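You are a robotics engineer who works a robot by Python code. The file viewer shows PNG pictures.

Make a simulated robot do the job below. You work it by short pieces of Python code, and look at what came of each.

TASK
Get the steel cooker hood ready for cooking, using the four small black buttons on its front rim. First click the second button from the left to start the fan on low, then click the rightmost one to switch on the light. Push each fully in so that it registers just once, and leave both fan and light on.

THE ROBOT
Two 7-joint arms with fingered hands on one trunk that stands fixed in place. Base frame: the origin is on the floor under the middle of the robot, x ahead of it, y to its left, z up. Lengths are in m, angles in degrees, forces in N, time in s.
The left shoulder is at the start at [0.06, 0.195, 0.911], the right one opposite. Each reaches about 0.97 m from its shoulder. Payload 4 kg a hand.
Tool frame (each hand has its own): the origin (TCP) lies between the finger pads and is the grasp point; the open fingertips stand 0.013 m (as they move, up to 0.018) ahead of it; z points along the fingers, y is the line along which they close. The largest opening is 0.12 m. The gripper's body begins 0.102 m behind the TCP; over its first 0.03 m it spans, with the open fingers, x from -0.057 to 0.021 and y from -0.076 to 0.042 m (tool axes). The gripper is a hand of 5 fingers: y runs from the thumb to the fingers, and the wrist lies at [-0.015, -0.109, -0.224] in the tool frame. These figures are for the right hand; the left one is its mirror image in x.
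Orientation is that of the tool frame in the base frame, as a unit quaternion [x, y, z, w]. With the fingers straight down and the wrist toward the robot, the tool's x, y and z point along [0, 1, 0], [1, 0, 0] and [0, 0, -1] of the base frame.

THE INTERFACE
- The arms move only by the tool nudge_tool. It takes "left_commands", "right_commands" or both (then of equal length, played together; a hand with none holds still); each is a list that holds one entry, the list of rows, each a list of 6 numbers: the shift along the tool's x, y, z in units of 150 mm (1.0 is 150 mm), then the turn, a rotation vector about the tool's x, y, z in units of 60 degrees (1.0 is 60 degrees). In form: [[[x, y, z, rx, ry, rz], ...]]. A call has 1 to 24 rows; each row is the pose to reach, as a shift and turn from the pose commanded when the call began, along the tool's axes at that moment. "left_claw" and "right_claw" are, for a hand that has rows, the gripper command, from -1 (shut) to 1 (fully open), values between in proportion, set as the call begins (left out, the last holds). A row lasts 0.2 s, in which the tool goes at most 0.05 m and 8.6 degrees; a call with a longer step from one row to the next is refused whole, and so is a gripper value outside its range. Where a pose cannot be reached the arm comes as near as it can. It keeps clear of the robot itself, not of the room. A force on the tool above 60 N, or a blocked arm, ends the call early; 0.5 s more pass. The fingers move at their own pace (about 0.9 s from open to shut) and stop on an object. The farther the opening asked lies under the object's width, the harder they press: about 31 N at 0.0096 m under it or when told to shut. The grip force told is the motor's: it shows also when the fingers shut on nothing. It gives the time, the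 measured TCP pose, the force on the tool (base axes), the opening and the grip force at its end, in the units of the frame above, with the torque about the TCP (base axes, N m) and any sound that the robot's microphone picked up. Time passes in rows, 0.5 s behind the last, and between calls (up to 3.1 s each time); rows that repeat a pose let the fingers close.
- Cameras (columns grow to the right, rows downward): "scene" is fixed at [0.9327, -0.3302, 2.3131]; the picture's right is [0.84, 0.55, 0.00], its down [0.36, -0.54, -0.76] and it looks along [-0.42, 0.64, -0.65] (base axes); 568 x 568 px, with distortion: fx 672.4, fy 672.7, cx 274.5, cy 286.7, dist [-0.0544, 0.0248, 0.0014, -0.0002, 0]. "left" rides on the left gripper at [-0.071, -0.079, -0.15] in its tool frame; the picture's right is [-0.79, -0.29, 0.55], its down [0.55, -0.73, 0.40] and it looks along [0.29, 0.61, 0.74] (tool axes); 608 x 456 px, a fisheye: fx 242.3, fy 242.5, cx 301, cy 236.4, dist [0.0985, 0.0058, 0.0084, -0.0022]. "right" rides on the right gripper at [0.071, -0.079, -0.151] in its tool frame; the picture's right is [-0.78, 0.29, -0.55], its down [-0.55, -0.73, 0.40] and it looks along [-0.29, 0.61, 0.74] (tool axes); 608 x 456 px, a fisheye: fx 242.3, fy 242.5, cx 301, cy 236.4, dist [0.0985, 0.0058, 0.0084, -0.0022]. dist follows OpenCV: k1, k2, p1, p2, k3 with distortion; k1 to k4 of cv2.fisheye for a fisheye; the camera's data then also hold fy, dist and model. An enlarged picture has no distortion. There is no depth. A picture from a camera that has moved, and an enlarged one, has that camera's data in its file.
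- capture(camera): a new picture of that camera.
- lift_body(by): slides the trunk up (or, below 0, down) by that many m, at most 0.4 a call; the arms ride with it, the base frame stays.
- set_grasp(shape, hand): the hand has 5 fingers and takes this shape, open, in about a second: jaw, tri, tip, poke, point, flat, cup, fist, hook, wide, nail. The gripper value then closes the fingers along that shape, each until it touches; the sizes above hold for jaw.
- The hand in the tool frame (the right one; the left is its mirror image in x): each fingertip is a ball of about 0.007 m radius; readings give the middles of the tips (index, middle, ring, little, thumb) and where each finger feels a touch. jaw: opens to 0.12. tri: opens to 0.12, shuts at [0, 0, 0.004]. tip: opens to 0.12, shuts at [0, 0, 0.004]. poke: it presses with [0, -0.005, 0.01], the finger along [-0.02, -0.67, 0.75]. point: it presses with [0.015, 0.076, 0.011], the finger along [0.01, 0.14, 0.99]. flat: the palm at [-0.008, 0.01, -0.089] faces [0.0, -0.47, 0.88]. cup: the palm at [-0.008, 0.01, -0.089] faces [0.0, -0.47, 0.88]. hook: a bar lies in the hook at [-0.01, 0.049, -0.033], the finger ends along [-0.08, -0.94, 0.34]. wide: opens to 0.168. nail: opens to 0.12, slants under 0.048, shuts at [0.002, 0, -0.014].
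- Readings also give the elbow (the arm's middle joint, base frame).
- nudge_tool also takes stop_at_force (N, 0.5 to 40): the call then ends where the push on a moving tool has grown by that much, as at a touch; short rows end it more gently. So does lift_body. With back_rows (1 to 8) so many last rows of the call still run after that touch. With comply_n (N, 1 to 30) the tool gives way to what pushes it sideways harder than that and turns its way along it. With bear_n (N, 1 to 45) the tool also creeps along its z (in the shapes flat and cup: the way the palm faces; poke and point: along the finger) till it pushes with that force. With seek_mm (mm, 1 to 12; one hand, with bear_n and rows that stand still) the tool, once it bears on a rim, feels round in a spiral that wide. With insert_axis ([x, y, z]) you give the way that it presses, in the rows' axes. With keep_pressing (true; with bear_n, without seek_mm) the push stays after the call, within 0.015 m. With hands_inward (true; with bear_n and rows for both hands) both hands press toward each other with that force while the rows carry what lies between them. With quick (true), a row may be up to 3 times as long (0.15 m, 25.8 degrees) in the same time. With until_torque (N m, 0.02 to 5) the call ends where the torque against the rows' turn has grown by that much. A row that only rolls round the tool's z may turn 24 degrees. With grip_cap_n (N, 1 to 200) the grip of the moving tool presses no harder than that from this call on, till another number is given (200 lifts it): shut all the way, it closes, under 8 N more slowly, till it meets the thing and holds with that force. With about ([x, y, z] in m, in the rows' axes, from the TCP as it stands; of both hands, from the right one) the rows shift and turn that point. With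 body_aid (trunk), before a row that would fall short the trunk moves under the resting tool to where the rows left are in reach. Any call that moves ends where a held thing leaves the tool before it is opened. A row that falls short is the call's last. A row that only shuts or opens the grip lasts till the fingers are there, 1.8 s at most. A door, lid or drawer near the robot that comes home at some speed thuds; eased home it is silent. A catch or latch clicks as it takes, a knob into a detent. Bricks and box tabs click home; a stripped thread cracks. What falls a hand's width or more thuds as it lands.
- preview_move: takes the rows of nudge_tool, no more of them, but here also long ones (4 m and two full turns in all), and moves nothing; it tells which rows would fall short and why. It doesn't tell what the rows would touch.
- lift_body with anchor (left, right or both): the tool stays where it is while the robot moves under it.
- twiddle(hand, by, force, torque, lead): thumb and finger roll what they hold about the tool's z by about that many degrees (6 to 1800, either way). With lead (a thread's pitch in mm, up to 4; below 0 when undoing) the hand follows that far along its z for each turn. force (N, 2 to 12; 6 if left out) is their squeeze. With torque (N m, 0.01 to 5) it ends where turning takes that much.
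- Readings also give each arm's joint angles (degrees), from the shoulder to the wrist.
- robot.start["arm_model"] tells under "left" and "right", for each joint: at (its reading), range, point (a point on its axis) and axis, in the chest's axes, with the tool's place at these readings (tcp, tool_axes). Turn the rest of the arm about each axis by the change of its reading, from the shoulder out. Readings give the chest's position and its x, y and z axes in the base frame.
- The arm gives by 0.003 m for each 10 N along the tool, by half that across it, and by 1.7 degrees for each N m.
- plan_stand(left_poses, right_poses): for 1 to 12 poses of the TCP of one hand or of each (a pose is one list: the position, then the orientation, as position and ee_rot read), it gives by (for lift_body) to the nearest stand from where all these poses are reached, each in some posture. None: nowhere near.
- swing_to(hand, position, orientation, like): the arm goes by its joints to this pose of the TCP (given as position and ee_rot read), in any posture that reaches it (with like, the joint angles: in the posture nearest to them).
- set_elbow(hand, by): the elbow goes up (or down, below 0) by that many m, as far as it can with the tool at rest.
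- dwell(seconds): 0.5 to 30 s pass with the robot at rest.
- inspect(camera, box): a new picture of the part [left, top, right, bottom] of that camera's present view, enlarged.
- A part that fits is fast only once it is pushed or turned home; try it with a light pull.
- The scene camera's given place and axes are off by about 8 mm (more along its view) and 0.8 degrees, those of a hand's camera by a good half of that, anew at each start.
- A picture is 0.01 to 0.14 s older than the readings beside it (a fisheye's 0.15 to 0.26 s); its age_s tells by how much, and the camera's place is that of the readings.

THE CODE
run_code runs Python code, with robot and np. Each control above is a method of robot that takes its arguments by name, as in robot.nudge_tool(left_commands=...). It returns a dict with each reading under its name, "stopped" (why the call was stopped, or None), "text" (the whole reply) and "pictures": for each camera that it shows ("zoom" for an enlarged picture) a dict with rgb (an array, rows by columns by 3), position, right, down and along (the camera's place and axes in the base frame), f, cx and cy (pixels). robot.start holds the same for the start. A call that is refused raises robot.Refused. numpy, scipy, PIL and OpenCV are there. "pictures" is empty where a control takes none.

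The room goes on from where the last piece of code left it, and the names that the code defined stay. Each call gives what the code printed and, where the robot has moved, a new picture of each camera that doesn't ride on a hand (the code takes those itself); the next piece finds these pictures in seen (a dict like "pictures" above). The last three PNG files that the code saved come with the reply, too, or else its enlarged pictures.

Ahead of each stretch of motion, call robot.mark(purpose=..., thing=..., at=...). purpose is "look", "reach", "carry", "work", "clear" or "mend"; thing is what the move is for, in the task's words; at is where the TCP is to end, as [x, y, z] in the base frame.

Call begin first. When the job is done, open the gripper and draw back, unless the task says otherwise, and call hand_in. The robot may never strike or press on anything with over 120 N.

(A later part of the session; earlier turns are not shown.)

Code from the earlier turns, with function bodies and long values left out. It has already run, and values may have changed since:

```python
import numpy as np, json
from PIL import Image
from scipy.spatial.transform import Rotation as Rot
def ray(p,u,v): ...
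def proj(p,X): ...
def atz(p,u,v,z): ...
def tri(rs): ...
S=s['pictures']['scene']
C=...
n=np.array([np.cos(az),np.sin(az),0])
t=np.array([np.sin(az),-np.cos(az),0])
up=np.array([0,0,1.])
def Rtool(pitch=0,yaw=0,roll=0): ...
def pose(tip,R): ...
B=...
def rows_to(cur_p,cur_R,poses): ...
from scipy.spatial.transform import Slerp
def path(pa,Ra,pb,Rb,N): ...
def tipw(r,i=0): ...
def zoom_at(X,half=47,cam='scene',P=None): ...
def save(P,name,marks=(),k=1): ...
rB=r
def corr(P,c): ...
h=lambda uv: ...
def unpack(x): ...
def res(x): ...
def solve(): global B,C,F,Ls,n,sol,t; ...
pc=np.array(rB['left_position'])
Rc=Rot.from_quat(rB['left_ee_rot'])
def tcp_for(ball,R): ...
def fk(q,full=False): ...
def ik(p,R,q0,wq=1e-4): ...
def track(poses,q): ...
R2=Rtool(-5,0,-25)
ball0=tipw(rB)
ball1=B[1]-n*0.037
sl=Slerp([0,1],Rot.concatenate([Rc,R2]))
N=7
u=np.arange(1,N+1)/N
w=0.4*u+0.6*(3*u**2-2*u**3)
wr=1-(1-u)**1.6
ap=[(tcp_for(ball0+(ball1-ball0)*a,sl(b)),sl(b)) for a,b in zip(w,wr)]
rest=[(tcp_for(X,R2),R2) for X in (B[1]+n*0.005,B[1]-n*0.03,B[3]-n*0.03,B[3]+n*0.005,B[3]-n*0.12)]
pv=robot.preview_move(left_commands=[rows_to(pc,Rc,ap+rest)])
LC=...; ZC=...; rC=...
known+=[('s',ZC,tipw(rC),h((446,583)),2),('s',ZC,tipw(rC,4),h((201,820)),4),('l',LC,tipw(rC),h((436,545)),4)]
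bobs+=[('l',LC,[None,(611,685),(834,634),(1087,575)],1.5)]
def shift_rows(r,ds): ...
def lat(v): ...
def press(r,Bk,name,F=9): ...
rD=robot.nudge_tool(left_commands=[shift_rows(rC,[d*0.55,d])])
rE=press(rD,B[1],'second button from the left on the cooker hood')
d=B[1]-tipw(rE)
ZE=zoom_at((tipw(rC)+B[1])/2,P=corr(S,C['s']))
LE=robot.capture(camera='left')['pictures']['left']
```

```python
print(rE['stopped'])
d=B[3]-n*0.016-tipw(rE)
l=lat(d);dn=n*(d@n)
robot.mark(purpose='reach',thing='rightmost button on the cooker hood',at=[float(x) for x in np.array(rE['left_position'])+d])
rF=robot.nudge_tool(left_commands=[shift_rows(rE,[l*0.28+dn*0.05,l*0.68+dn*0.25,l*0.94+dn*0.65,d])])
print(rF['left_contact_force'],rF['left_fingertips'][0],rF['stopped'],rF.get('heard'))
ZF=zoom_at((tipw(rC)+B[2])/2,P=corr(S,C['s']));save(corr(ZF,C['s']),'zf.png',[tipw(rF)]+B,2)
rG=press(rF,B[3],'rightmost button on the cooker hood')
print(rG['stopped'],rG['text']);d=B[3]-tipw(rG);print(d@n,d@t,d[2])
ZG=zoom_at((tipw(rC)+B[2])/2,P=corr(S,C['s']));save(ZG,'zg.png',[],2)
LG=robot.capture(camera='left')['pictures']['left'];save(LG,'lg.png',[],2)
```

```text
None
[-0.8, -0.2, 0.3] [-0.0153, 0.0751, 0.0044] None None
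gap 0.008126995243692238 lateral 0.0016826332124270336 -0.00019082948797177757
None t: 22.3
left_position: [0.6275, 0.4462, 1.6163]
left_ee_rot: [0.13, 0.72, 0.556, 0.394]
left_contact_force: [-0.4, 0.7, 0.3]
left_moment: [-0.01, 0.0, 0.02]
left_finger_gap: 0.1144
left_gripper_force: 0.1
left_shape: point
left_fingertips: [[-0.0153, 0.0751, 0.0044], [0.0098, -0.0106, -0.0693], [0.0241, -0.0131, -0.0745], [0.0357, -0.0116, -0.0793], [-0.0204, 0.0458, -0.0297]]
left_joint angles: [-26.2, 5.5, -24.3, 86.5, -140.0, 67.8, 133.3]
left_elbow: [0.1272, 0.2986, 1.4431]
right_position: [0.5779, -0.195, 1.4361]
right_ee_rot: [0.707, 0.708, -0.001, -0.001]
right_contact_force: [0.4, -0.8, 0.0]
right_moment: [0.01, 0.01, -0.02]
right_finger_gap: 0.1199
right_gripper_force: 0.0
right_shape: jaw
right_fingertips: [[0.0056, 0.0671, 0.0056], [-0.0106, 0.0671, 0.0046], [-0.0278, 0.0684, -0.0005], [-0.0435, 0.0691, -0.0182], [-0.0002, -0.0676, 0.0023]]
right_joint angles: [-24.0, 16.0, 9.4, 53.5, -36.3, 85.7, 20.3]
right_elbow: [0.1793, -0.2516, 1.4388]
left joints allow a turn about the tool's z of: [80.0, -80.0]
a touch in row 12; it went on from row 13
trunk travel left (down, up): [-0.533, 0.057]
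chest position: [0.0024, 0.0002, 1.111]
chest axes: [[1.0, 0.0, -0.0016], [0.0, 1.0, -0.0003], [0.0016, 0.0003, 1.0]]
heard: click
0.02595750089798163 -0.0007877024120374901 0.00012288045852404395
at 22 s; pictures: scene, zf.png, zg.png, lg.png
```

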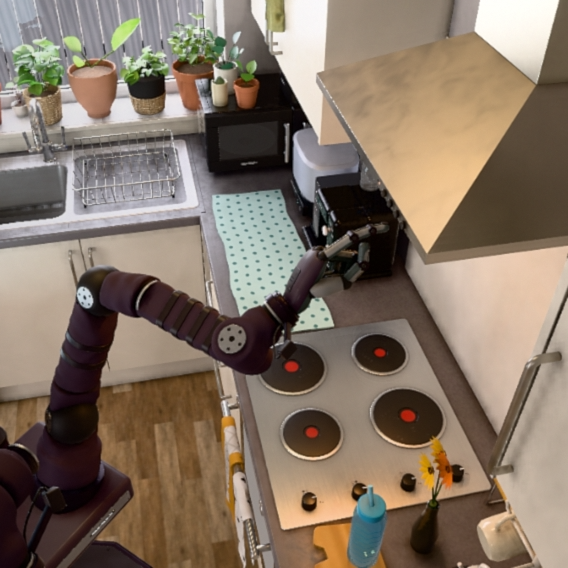

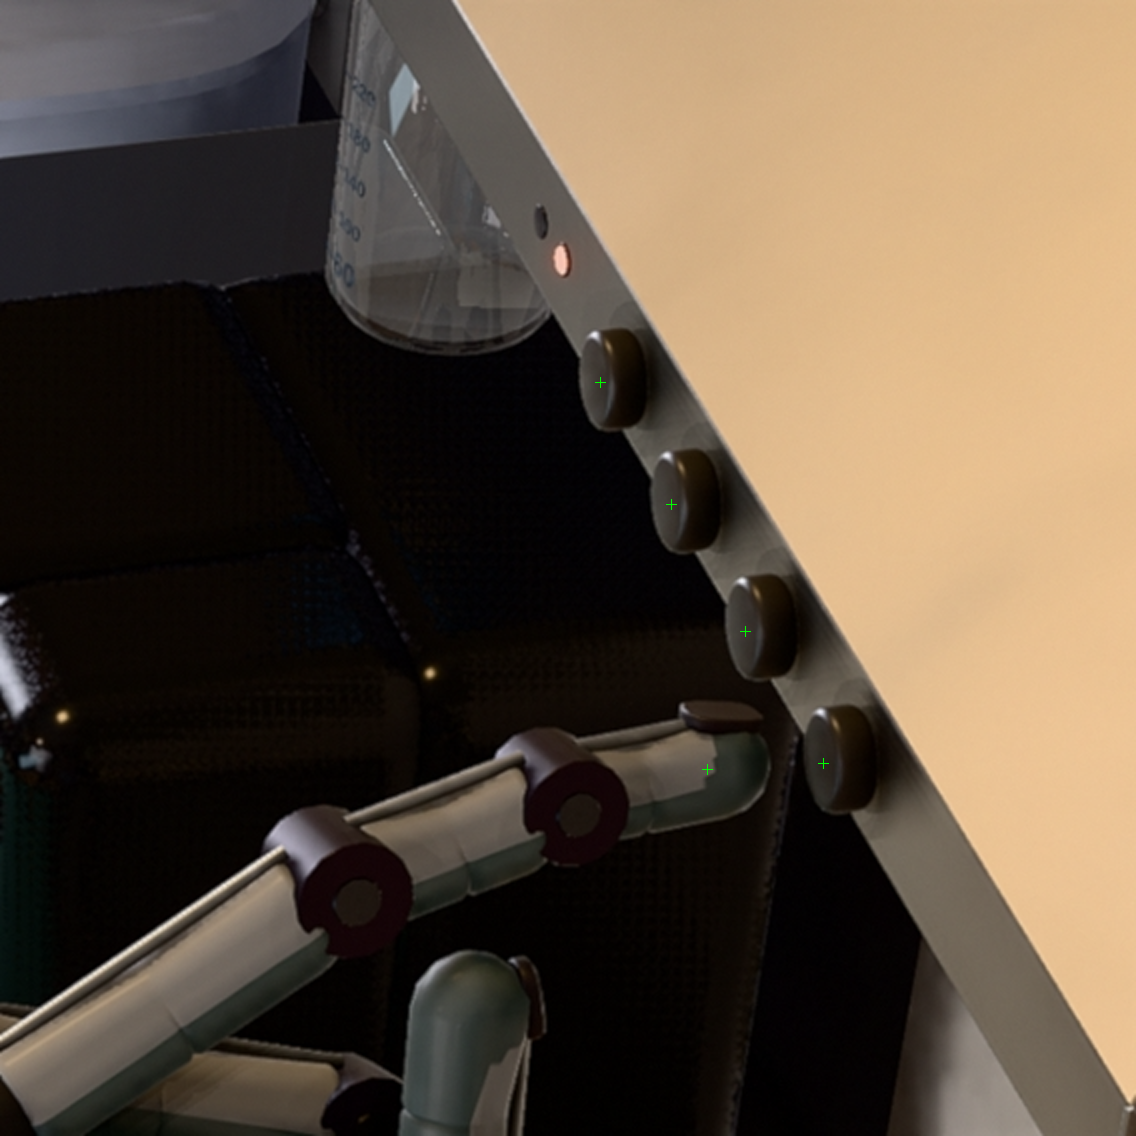

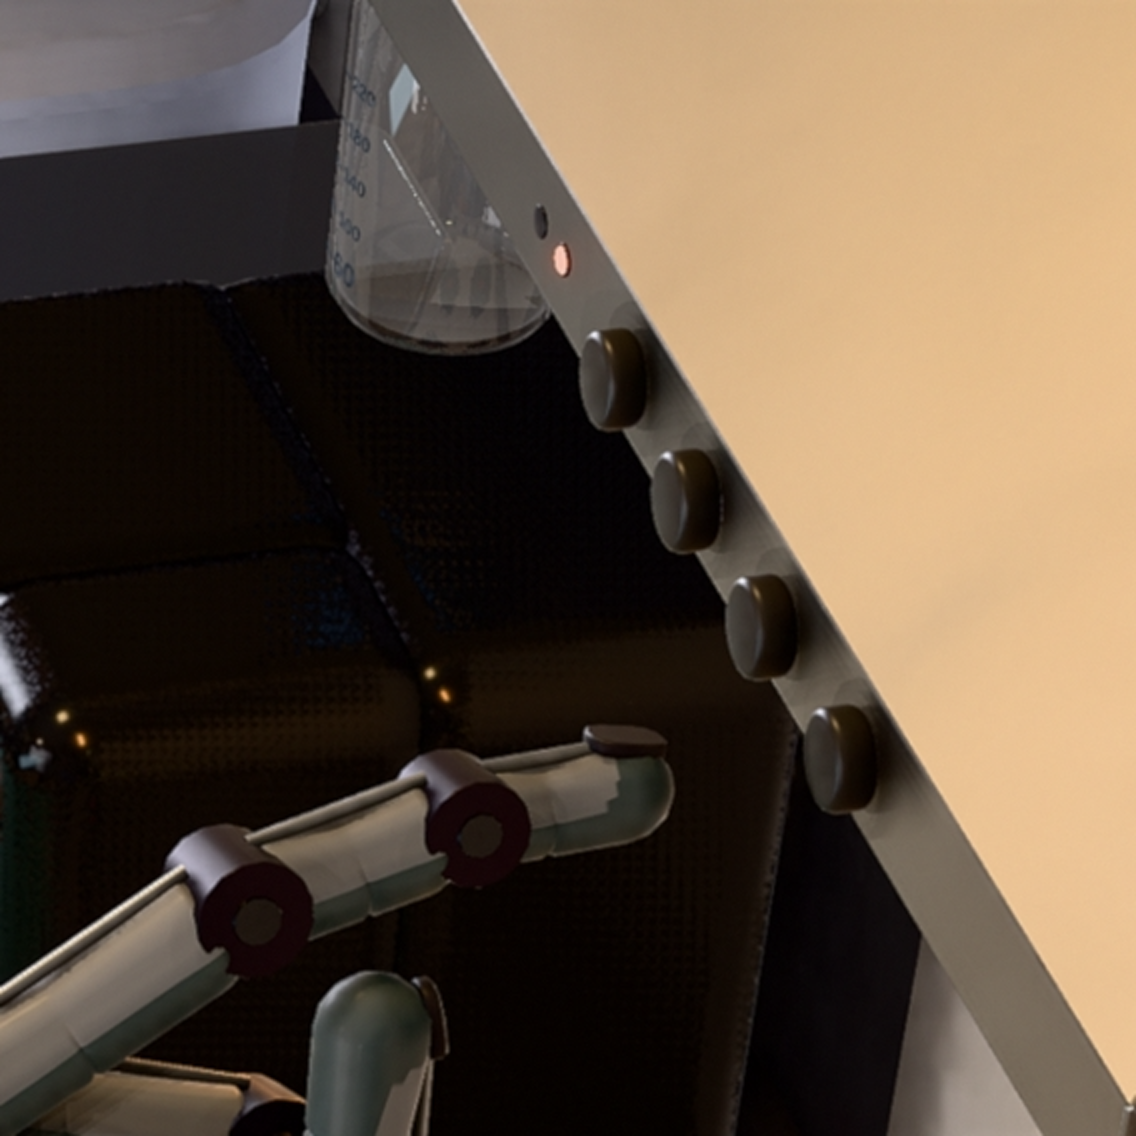

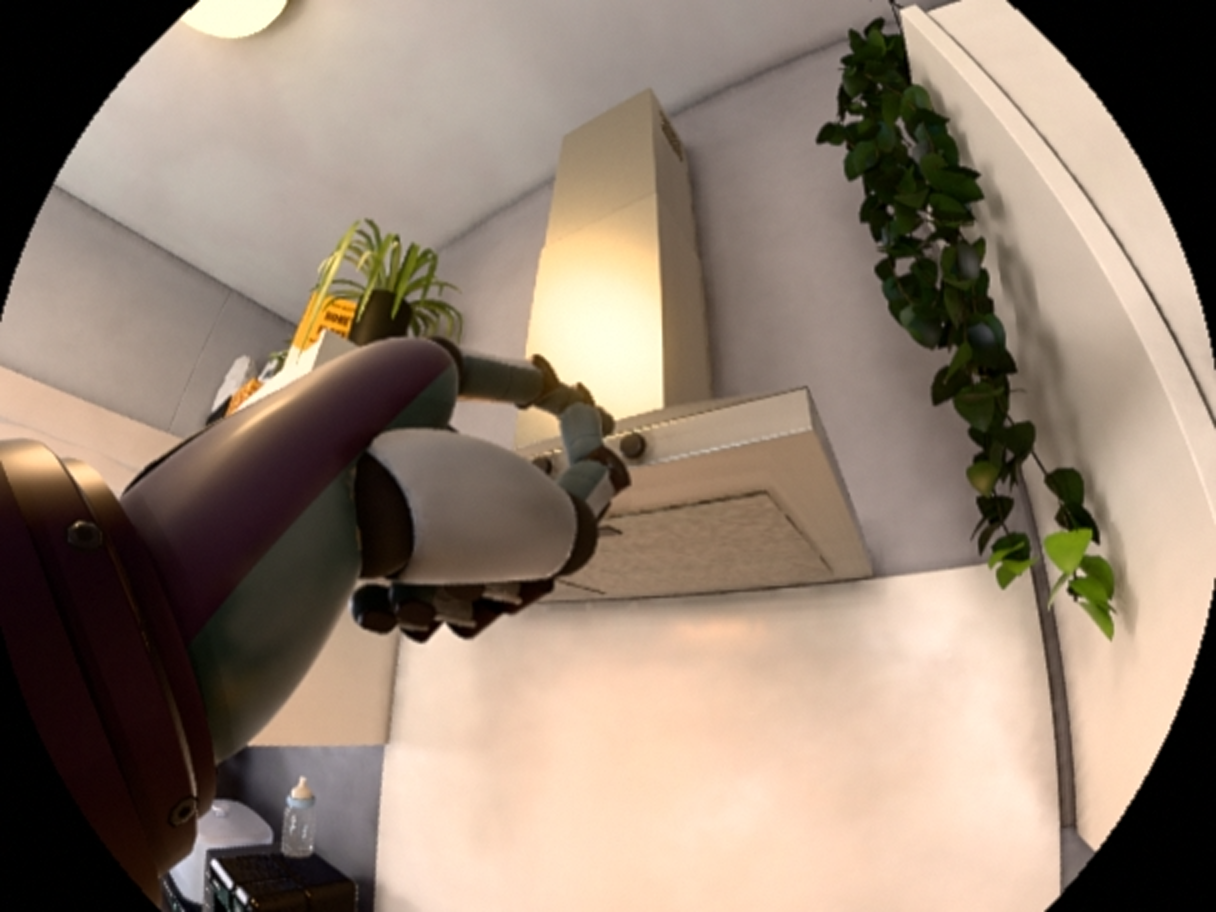

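```python
d=-n*0.15-up*0.03
rows=shift_rows(rG,[d*a for a in (0.15,0.38,0.63,0.86,1.0)])
pv=robot.preview_move(left_commands=[rows]);print(pv['text'])
if 'every row is in reach' in pv['text']:
    robot.mark(purpose='clear',thing='cooker hood',at=[float(x) for x in np.array(rG['left_position'])+d])
    rH=robot.nudge_tool(left_commands=[rows],left_claw=1.0);print(rH['text'])
    ZH=zoom_at((tipw(rC)+B[2])/2,P=corr(S,C['s']));save(ZH,'zh.png')
    LH=robot.capture(camera='left')['pictures']['left'];save(LH,'lh.png')
    SH=robot.capture(camera='scene')['pictures']['scene']
    Image.fromarray(np.hstack([S['rgb'],SH['rgb']])).save('cmp.png')
```

```text
every row is in reach
left fingertips at the last pose, as now bent (base frame): [[0.513, 0.359, 1.66], [0.466, 0.295, 1.577], [0.453, 0.298, 1.57], [0.442, 0.304, 1.566], [0.499, 0.323, 1.639]]
t: 23.8
left_position: [0.5191, 0.3407, 1.5862]
left_ee_rot: [0.13, 0.72, 0.556, 0.394]
left_contact_force: [-0.3, 0.1, 0.5]
left_moment: [0.0, 0.0, -0.02]
left_finger_gap: 0.1144
left_gripper_force: 0.1
left_shape: point
left_fingertips: [[-0.0153, 0.0751, 0.0044], [0.0098, -0.0106, -0.0693], [0.0241, -0.0131, -0.0745], [0.0357, -0.0116, -0.0793], [-0.0204, 0.0458, -0.0297]]
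left_joint angles: [-35.2, -7.4, -13.3, 110.7, -139.7, 89.9, 125.2]
left_elbow: [0.0586, 0.3268, 1.4381]
right_position: [0.5777, -0.1941, 1.4361]
right_ee_rot: [0.707, 0.708, -0.001, -0.001]
right_contact_force: [-0.5, -0.1, 0.7]
right_moment: [-0.03, -0.03, -0.01]
right_finger_gap: 0.1199
right_gripper_force: 0.0
right_shape: jaw
right_fingertips: [[0.0056, 0.0671, 0.0056], [-0.0106, 0.0671, 0.0046], [-0.0278, 0.0684, -0.0005], [-0.0435, 0.0691, -0.0182], [-0.0002, -0.0676, 0.0023]]
right_joint angles: [-24.0, 16.2, 9.4, 53.3, -36.3, 85.7, 20.2]
right_elbow: [0.1821, -0.2513, 1.4439]
left joints allow a turn about the tool's z of: [90.0, -60.0]
trunk travel left (down, up): [-0.533, 0.057]
chest position: [0.002, 0.0, 1.111]
chest axes: [[1.0, 0.0, -0.0013], [0.0, 1.0, -0.0002], [0.0013, 0.0002, 1.0]]
at 24 s; pictures: scene, zh.png, lh.png, cmp.png
```

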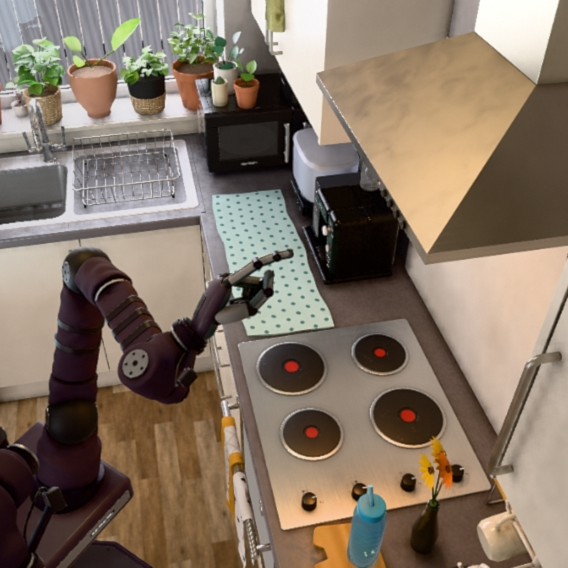

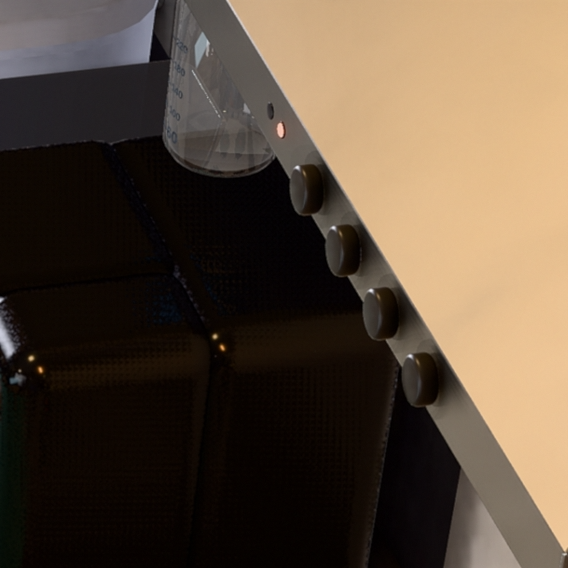

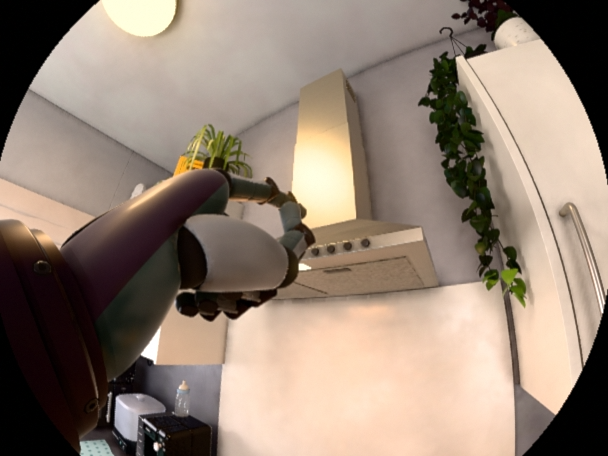

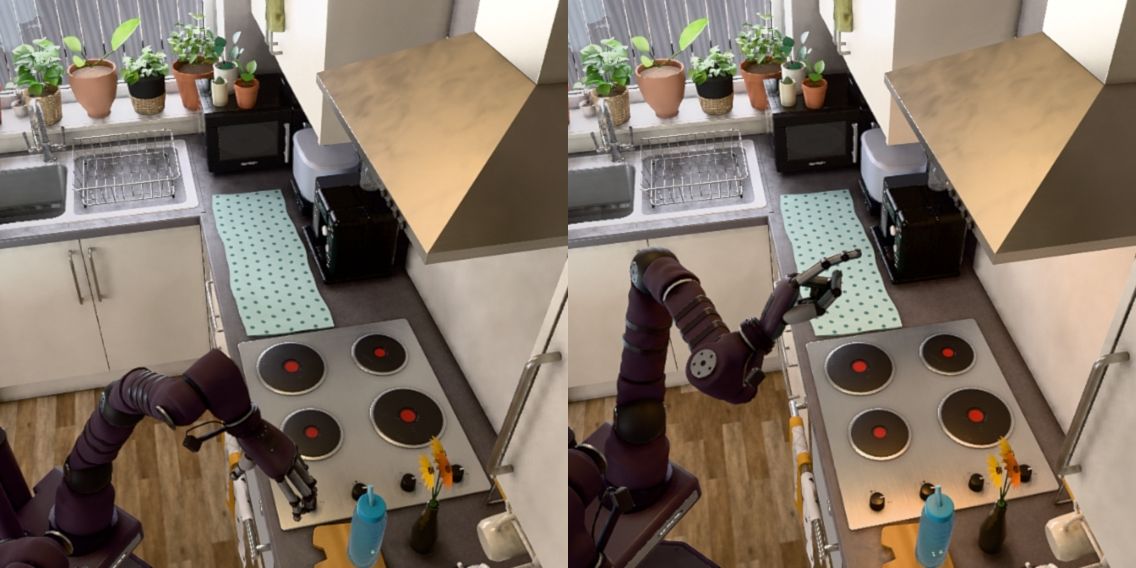

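Request:
hand_in()

```text
Handed in.
```

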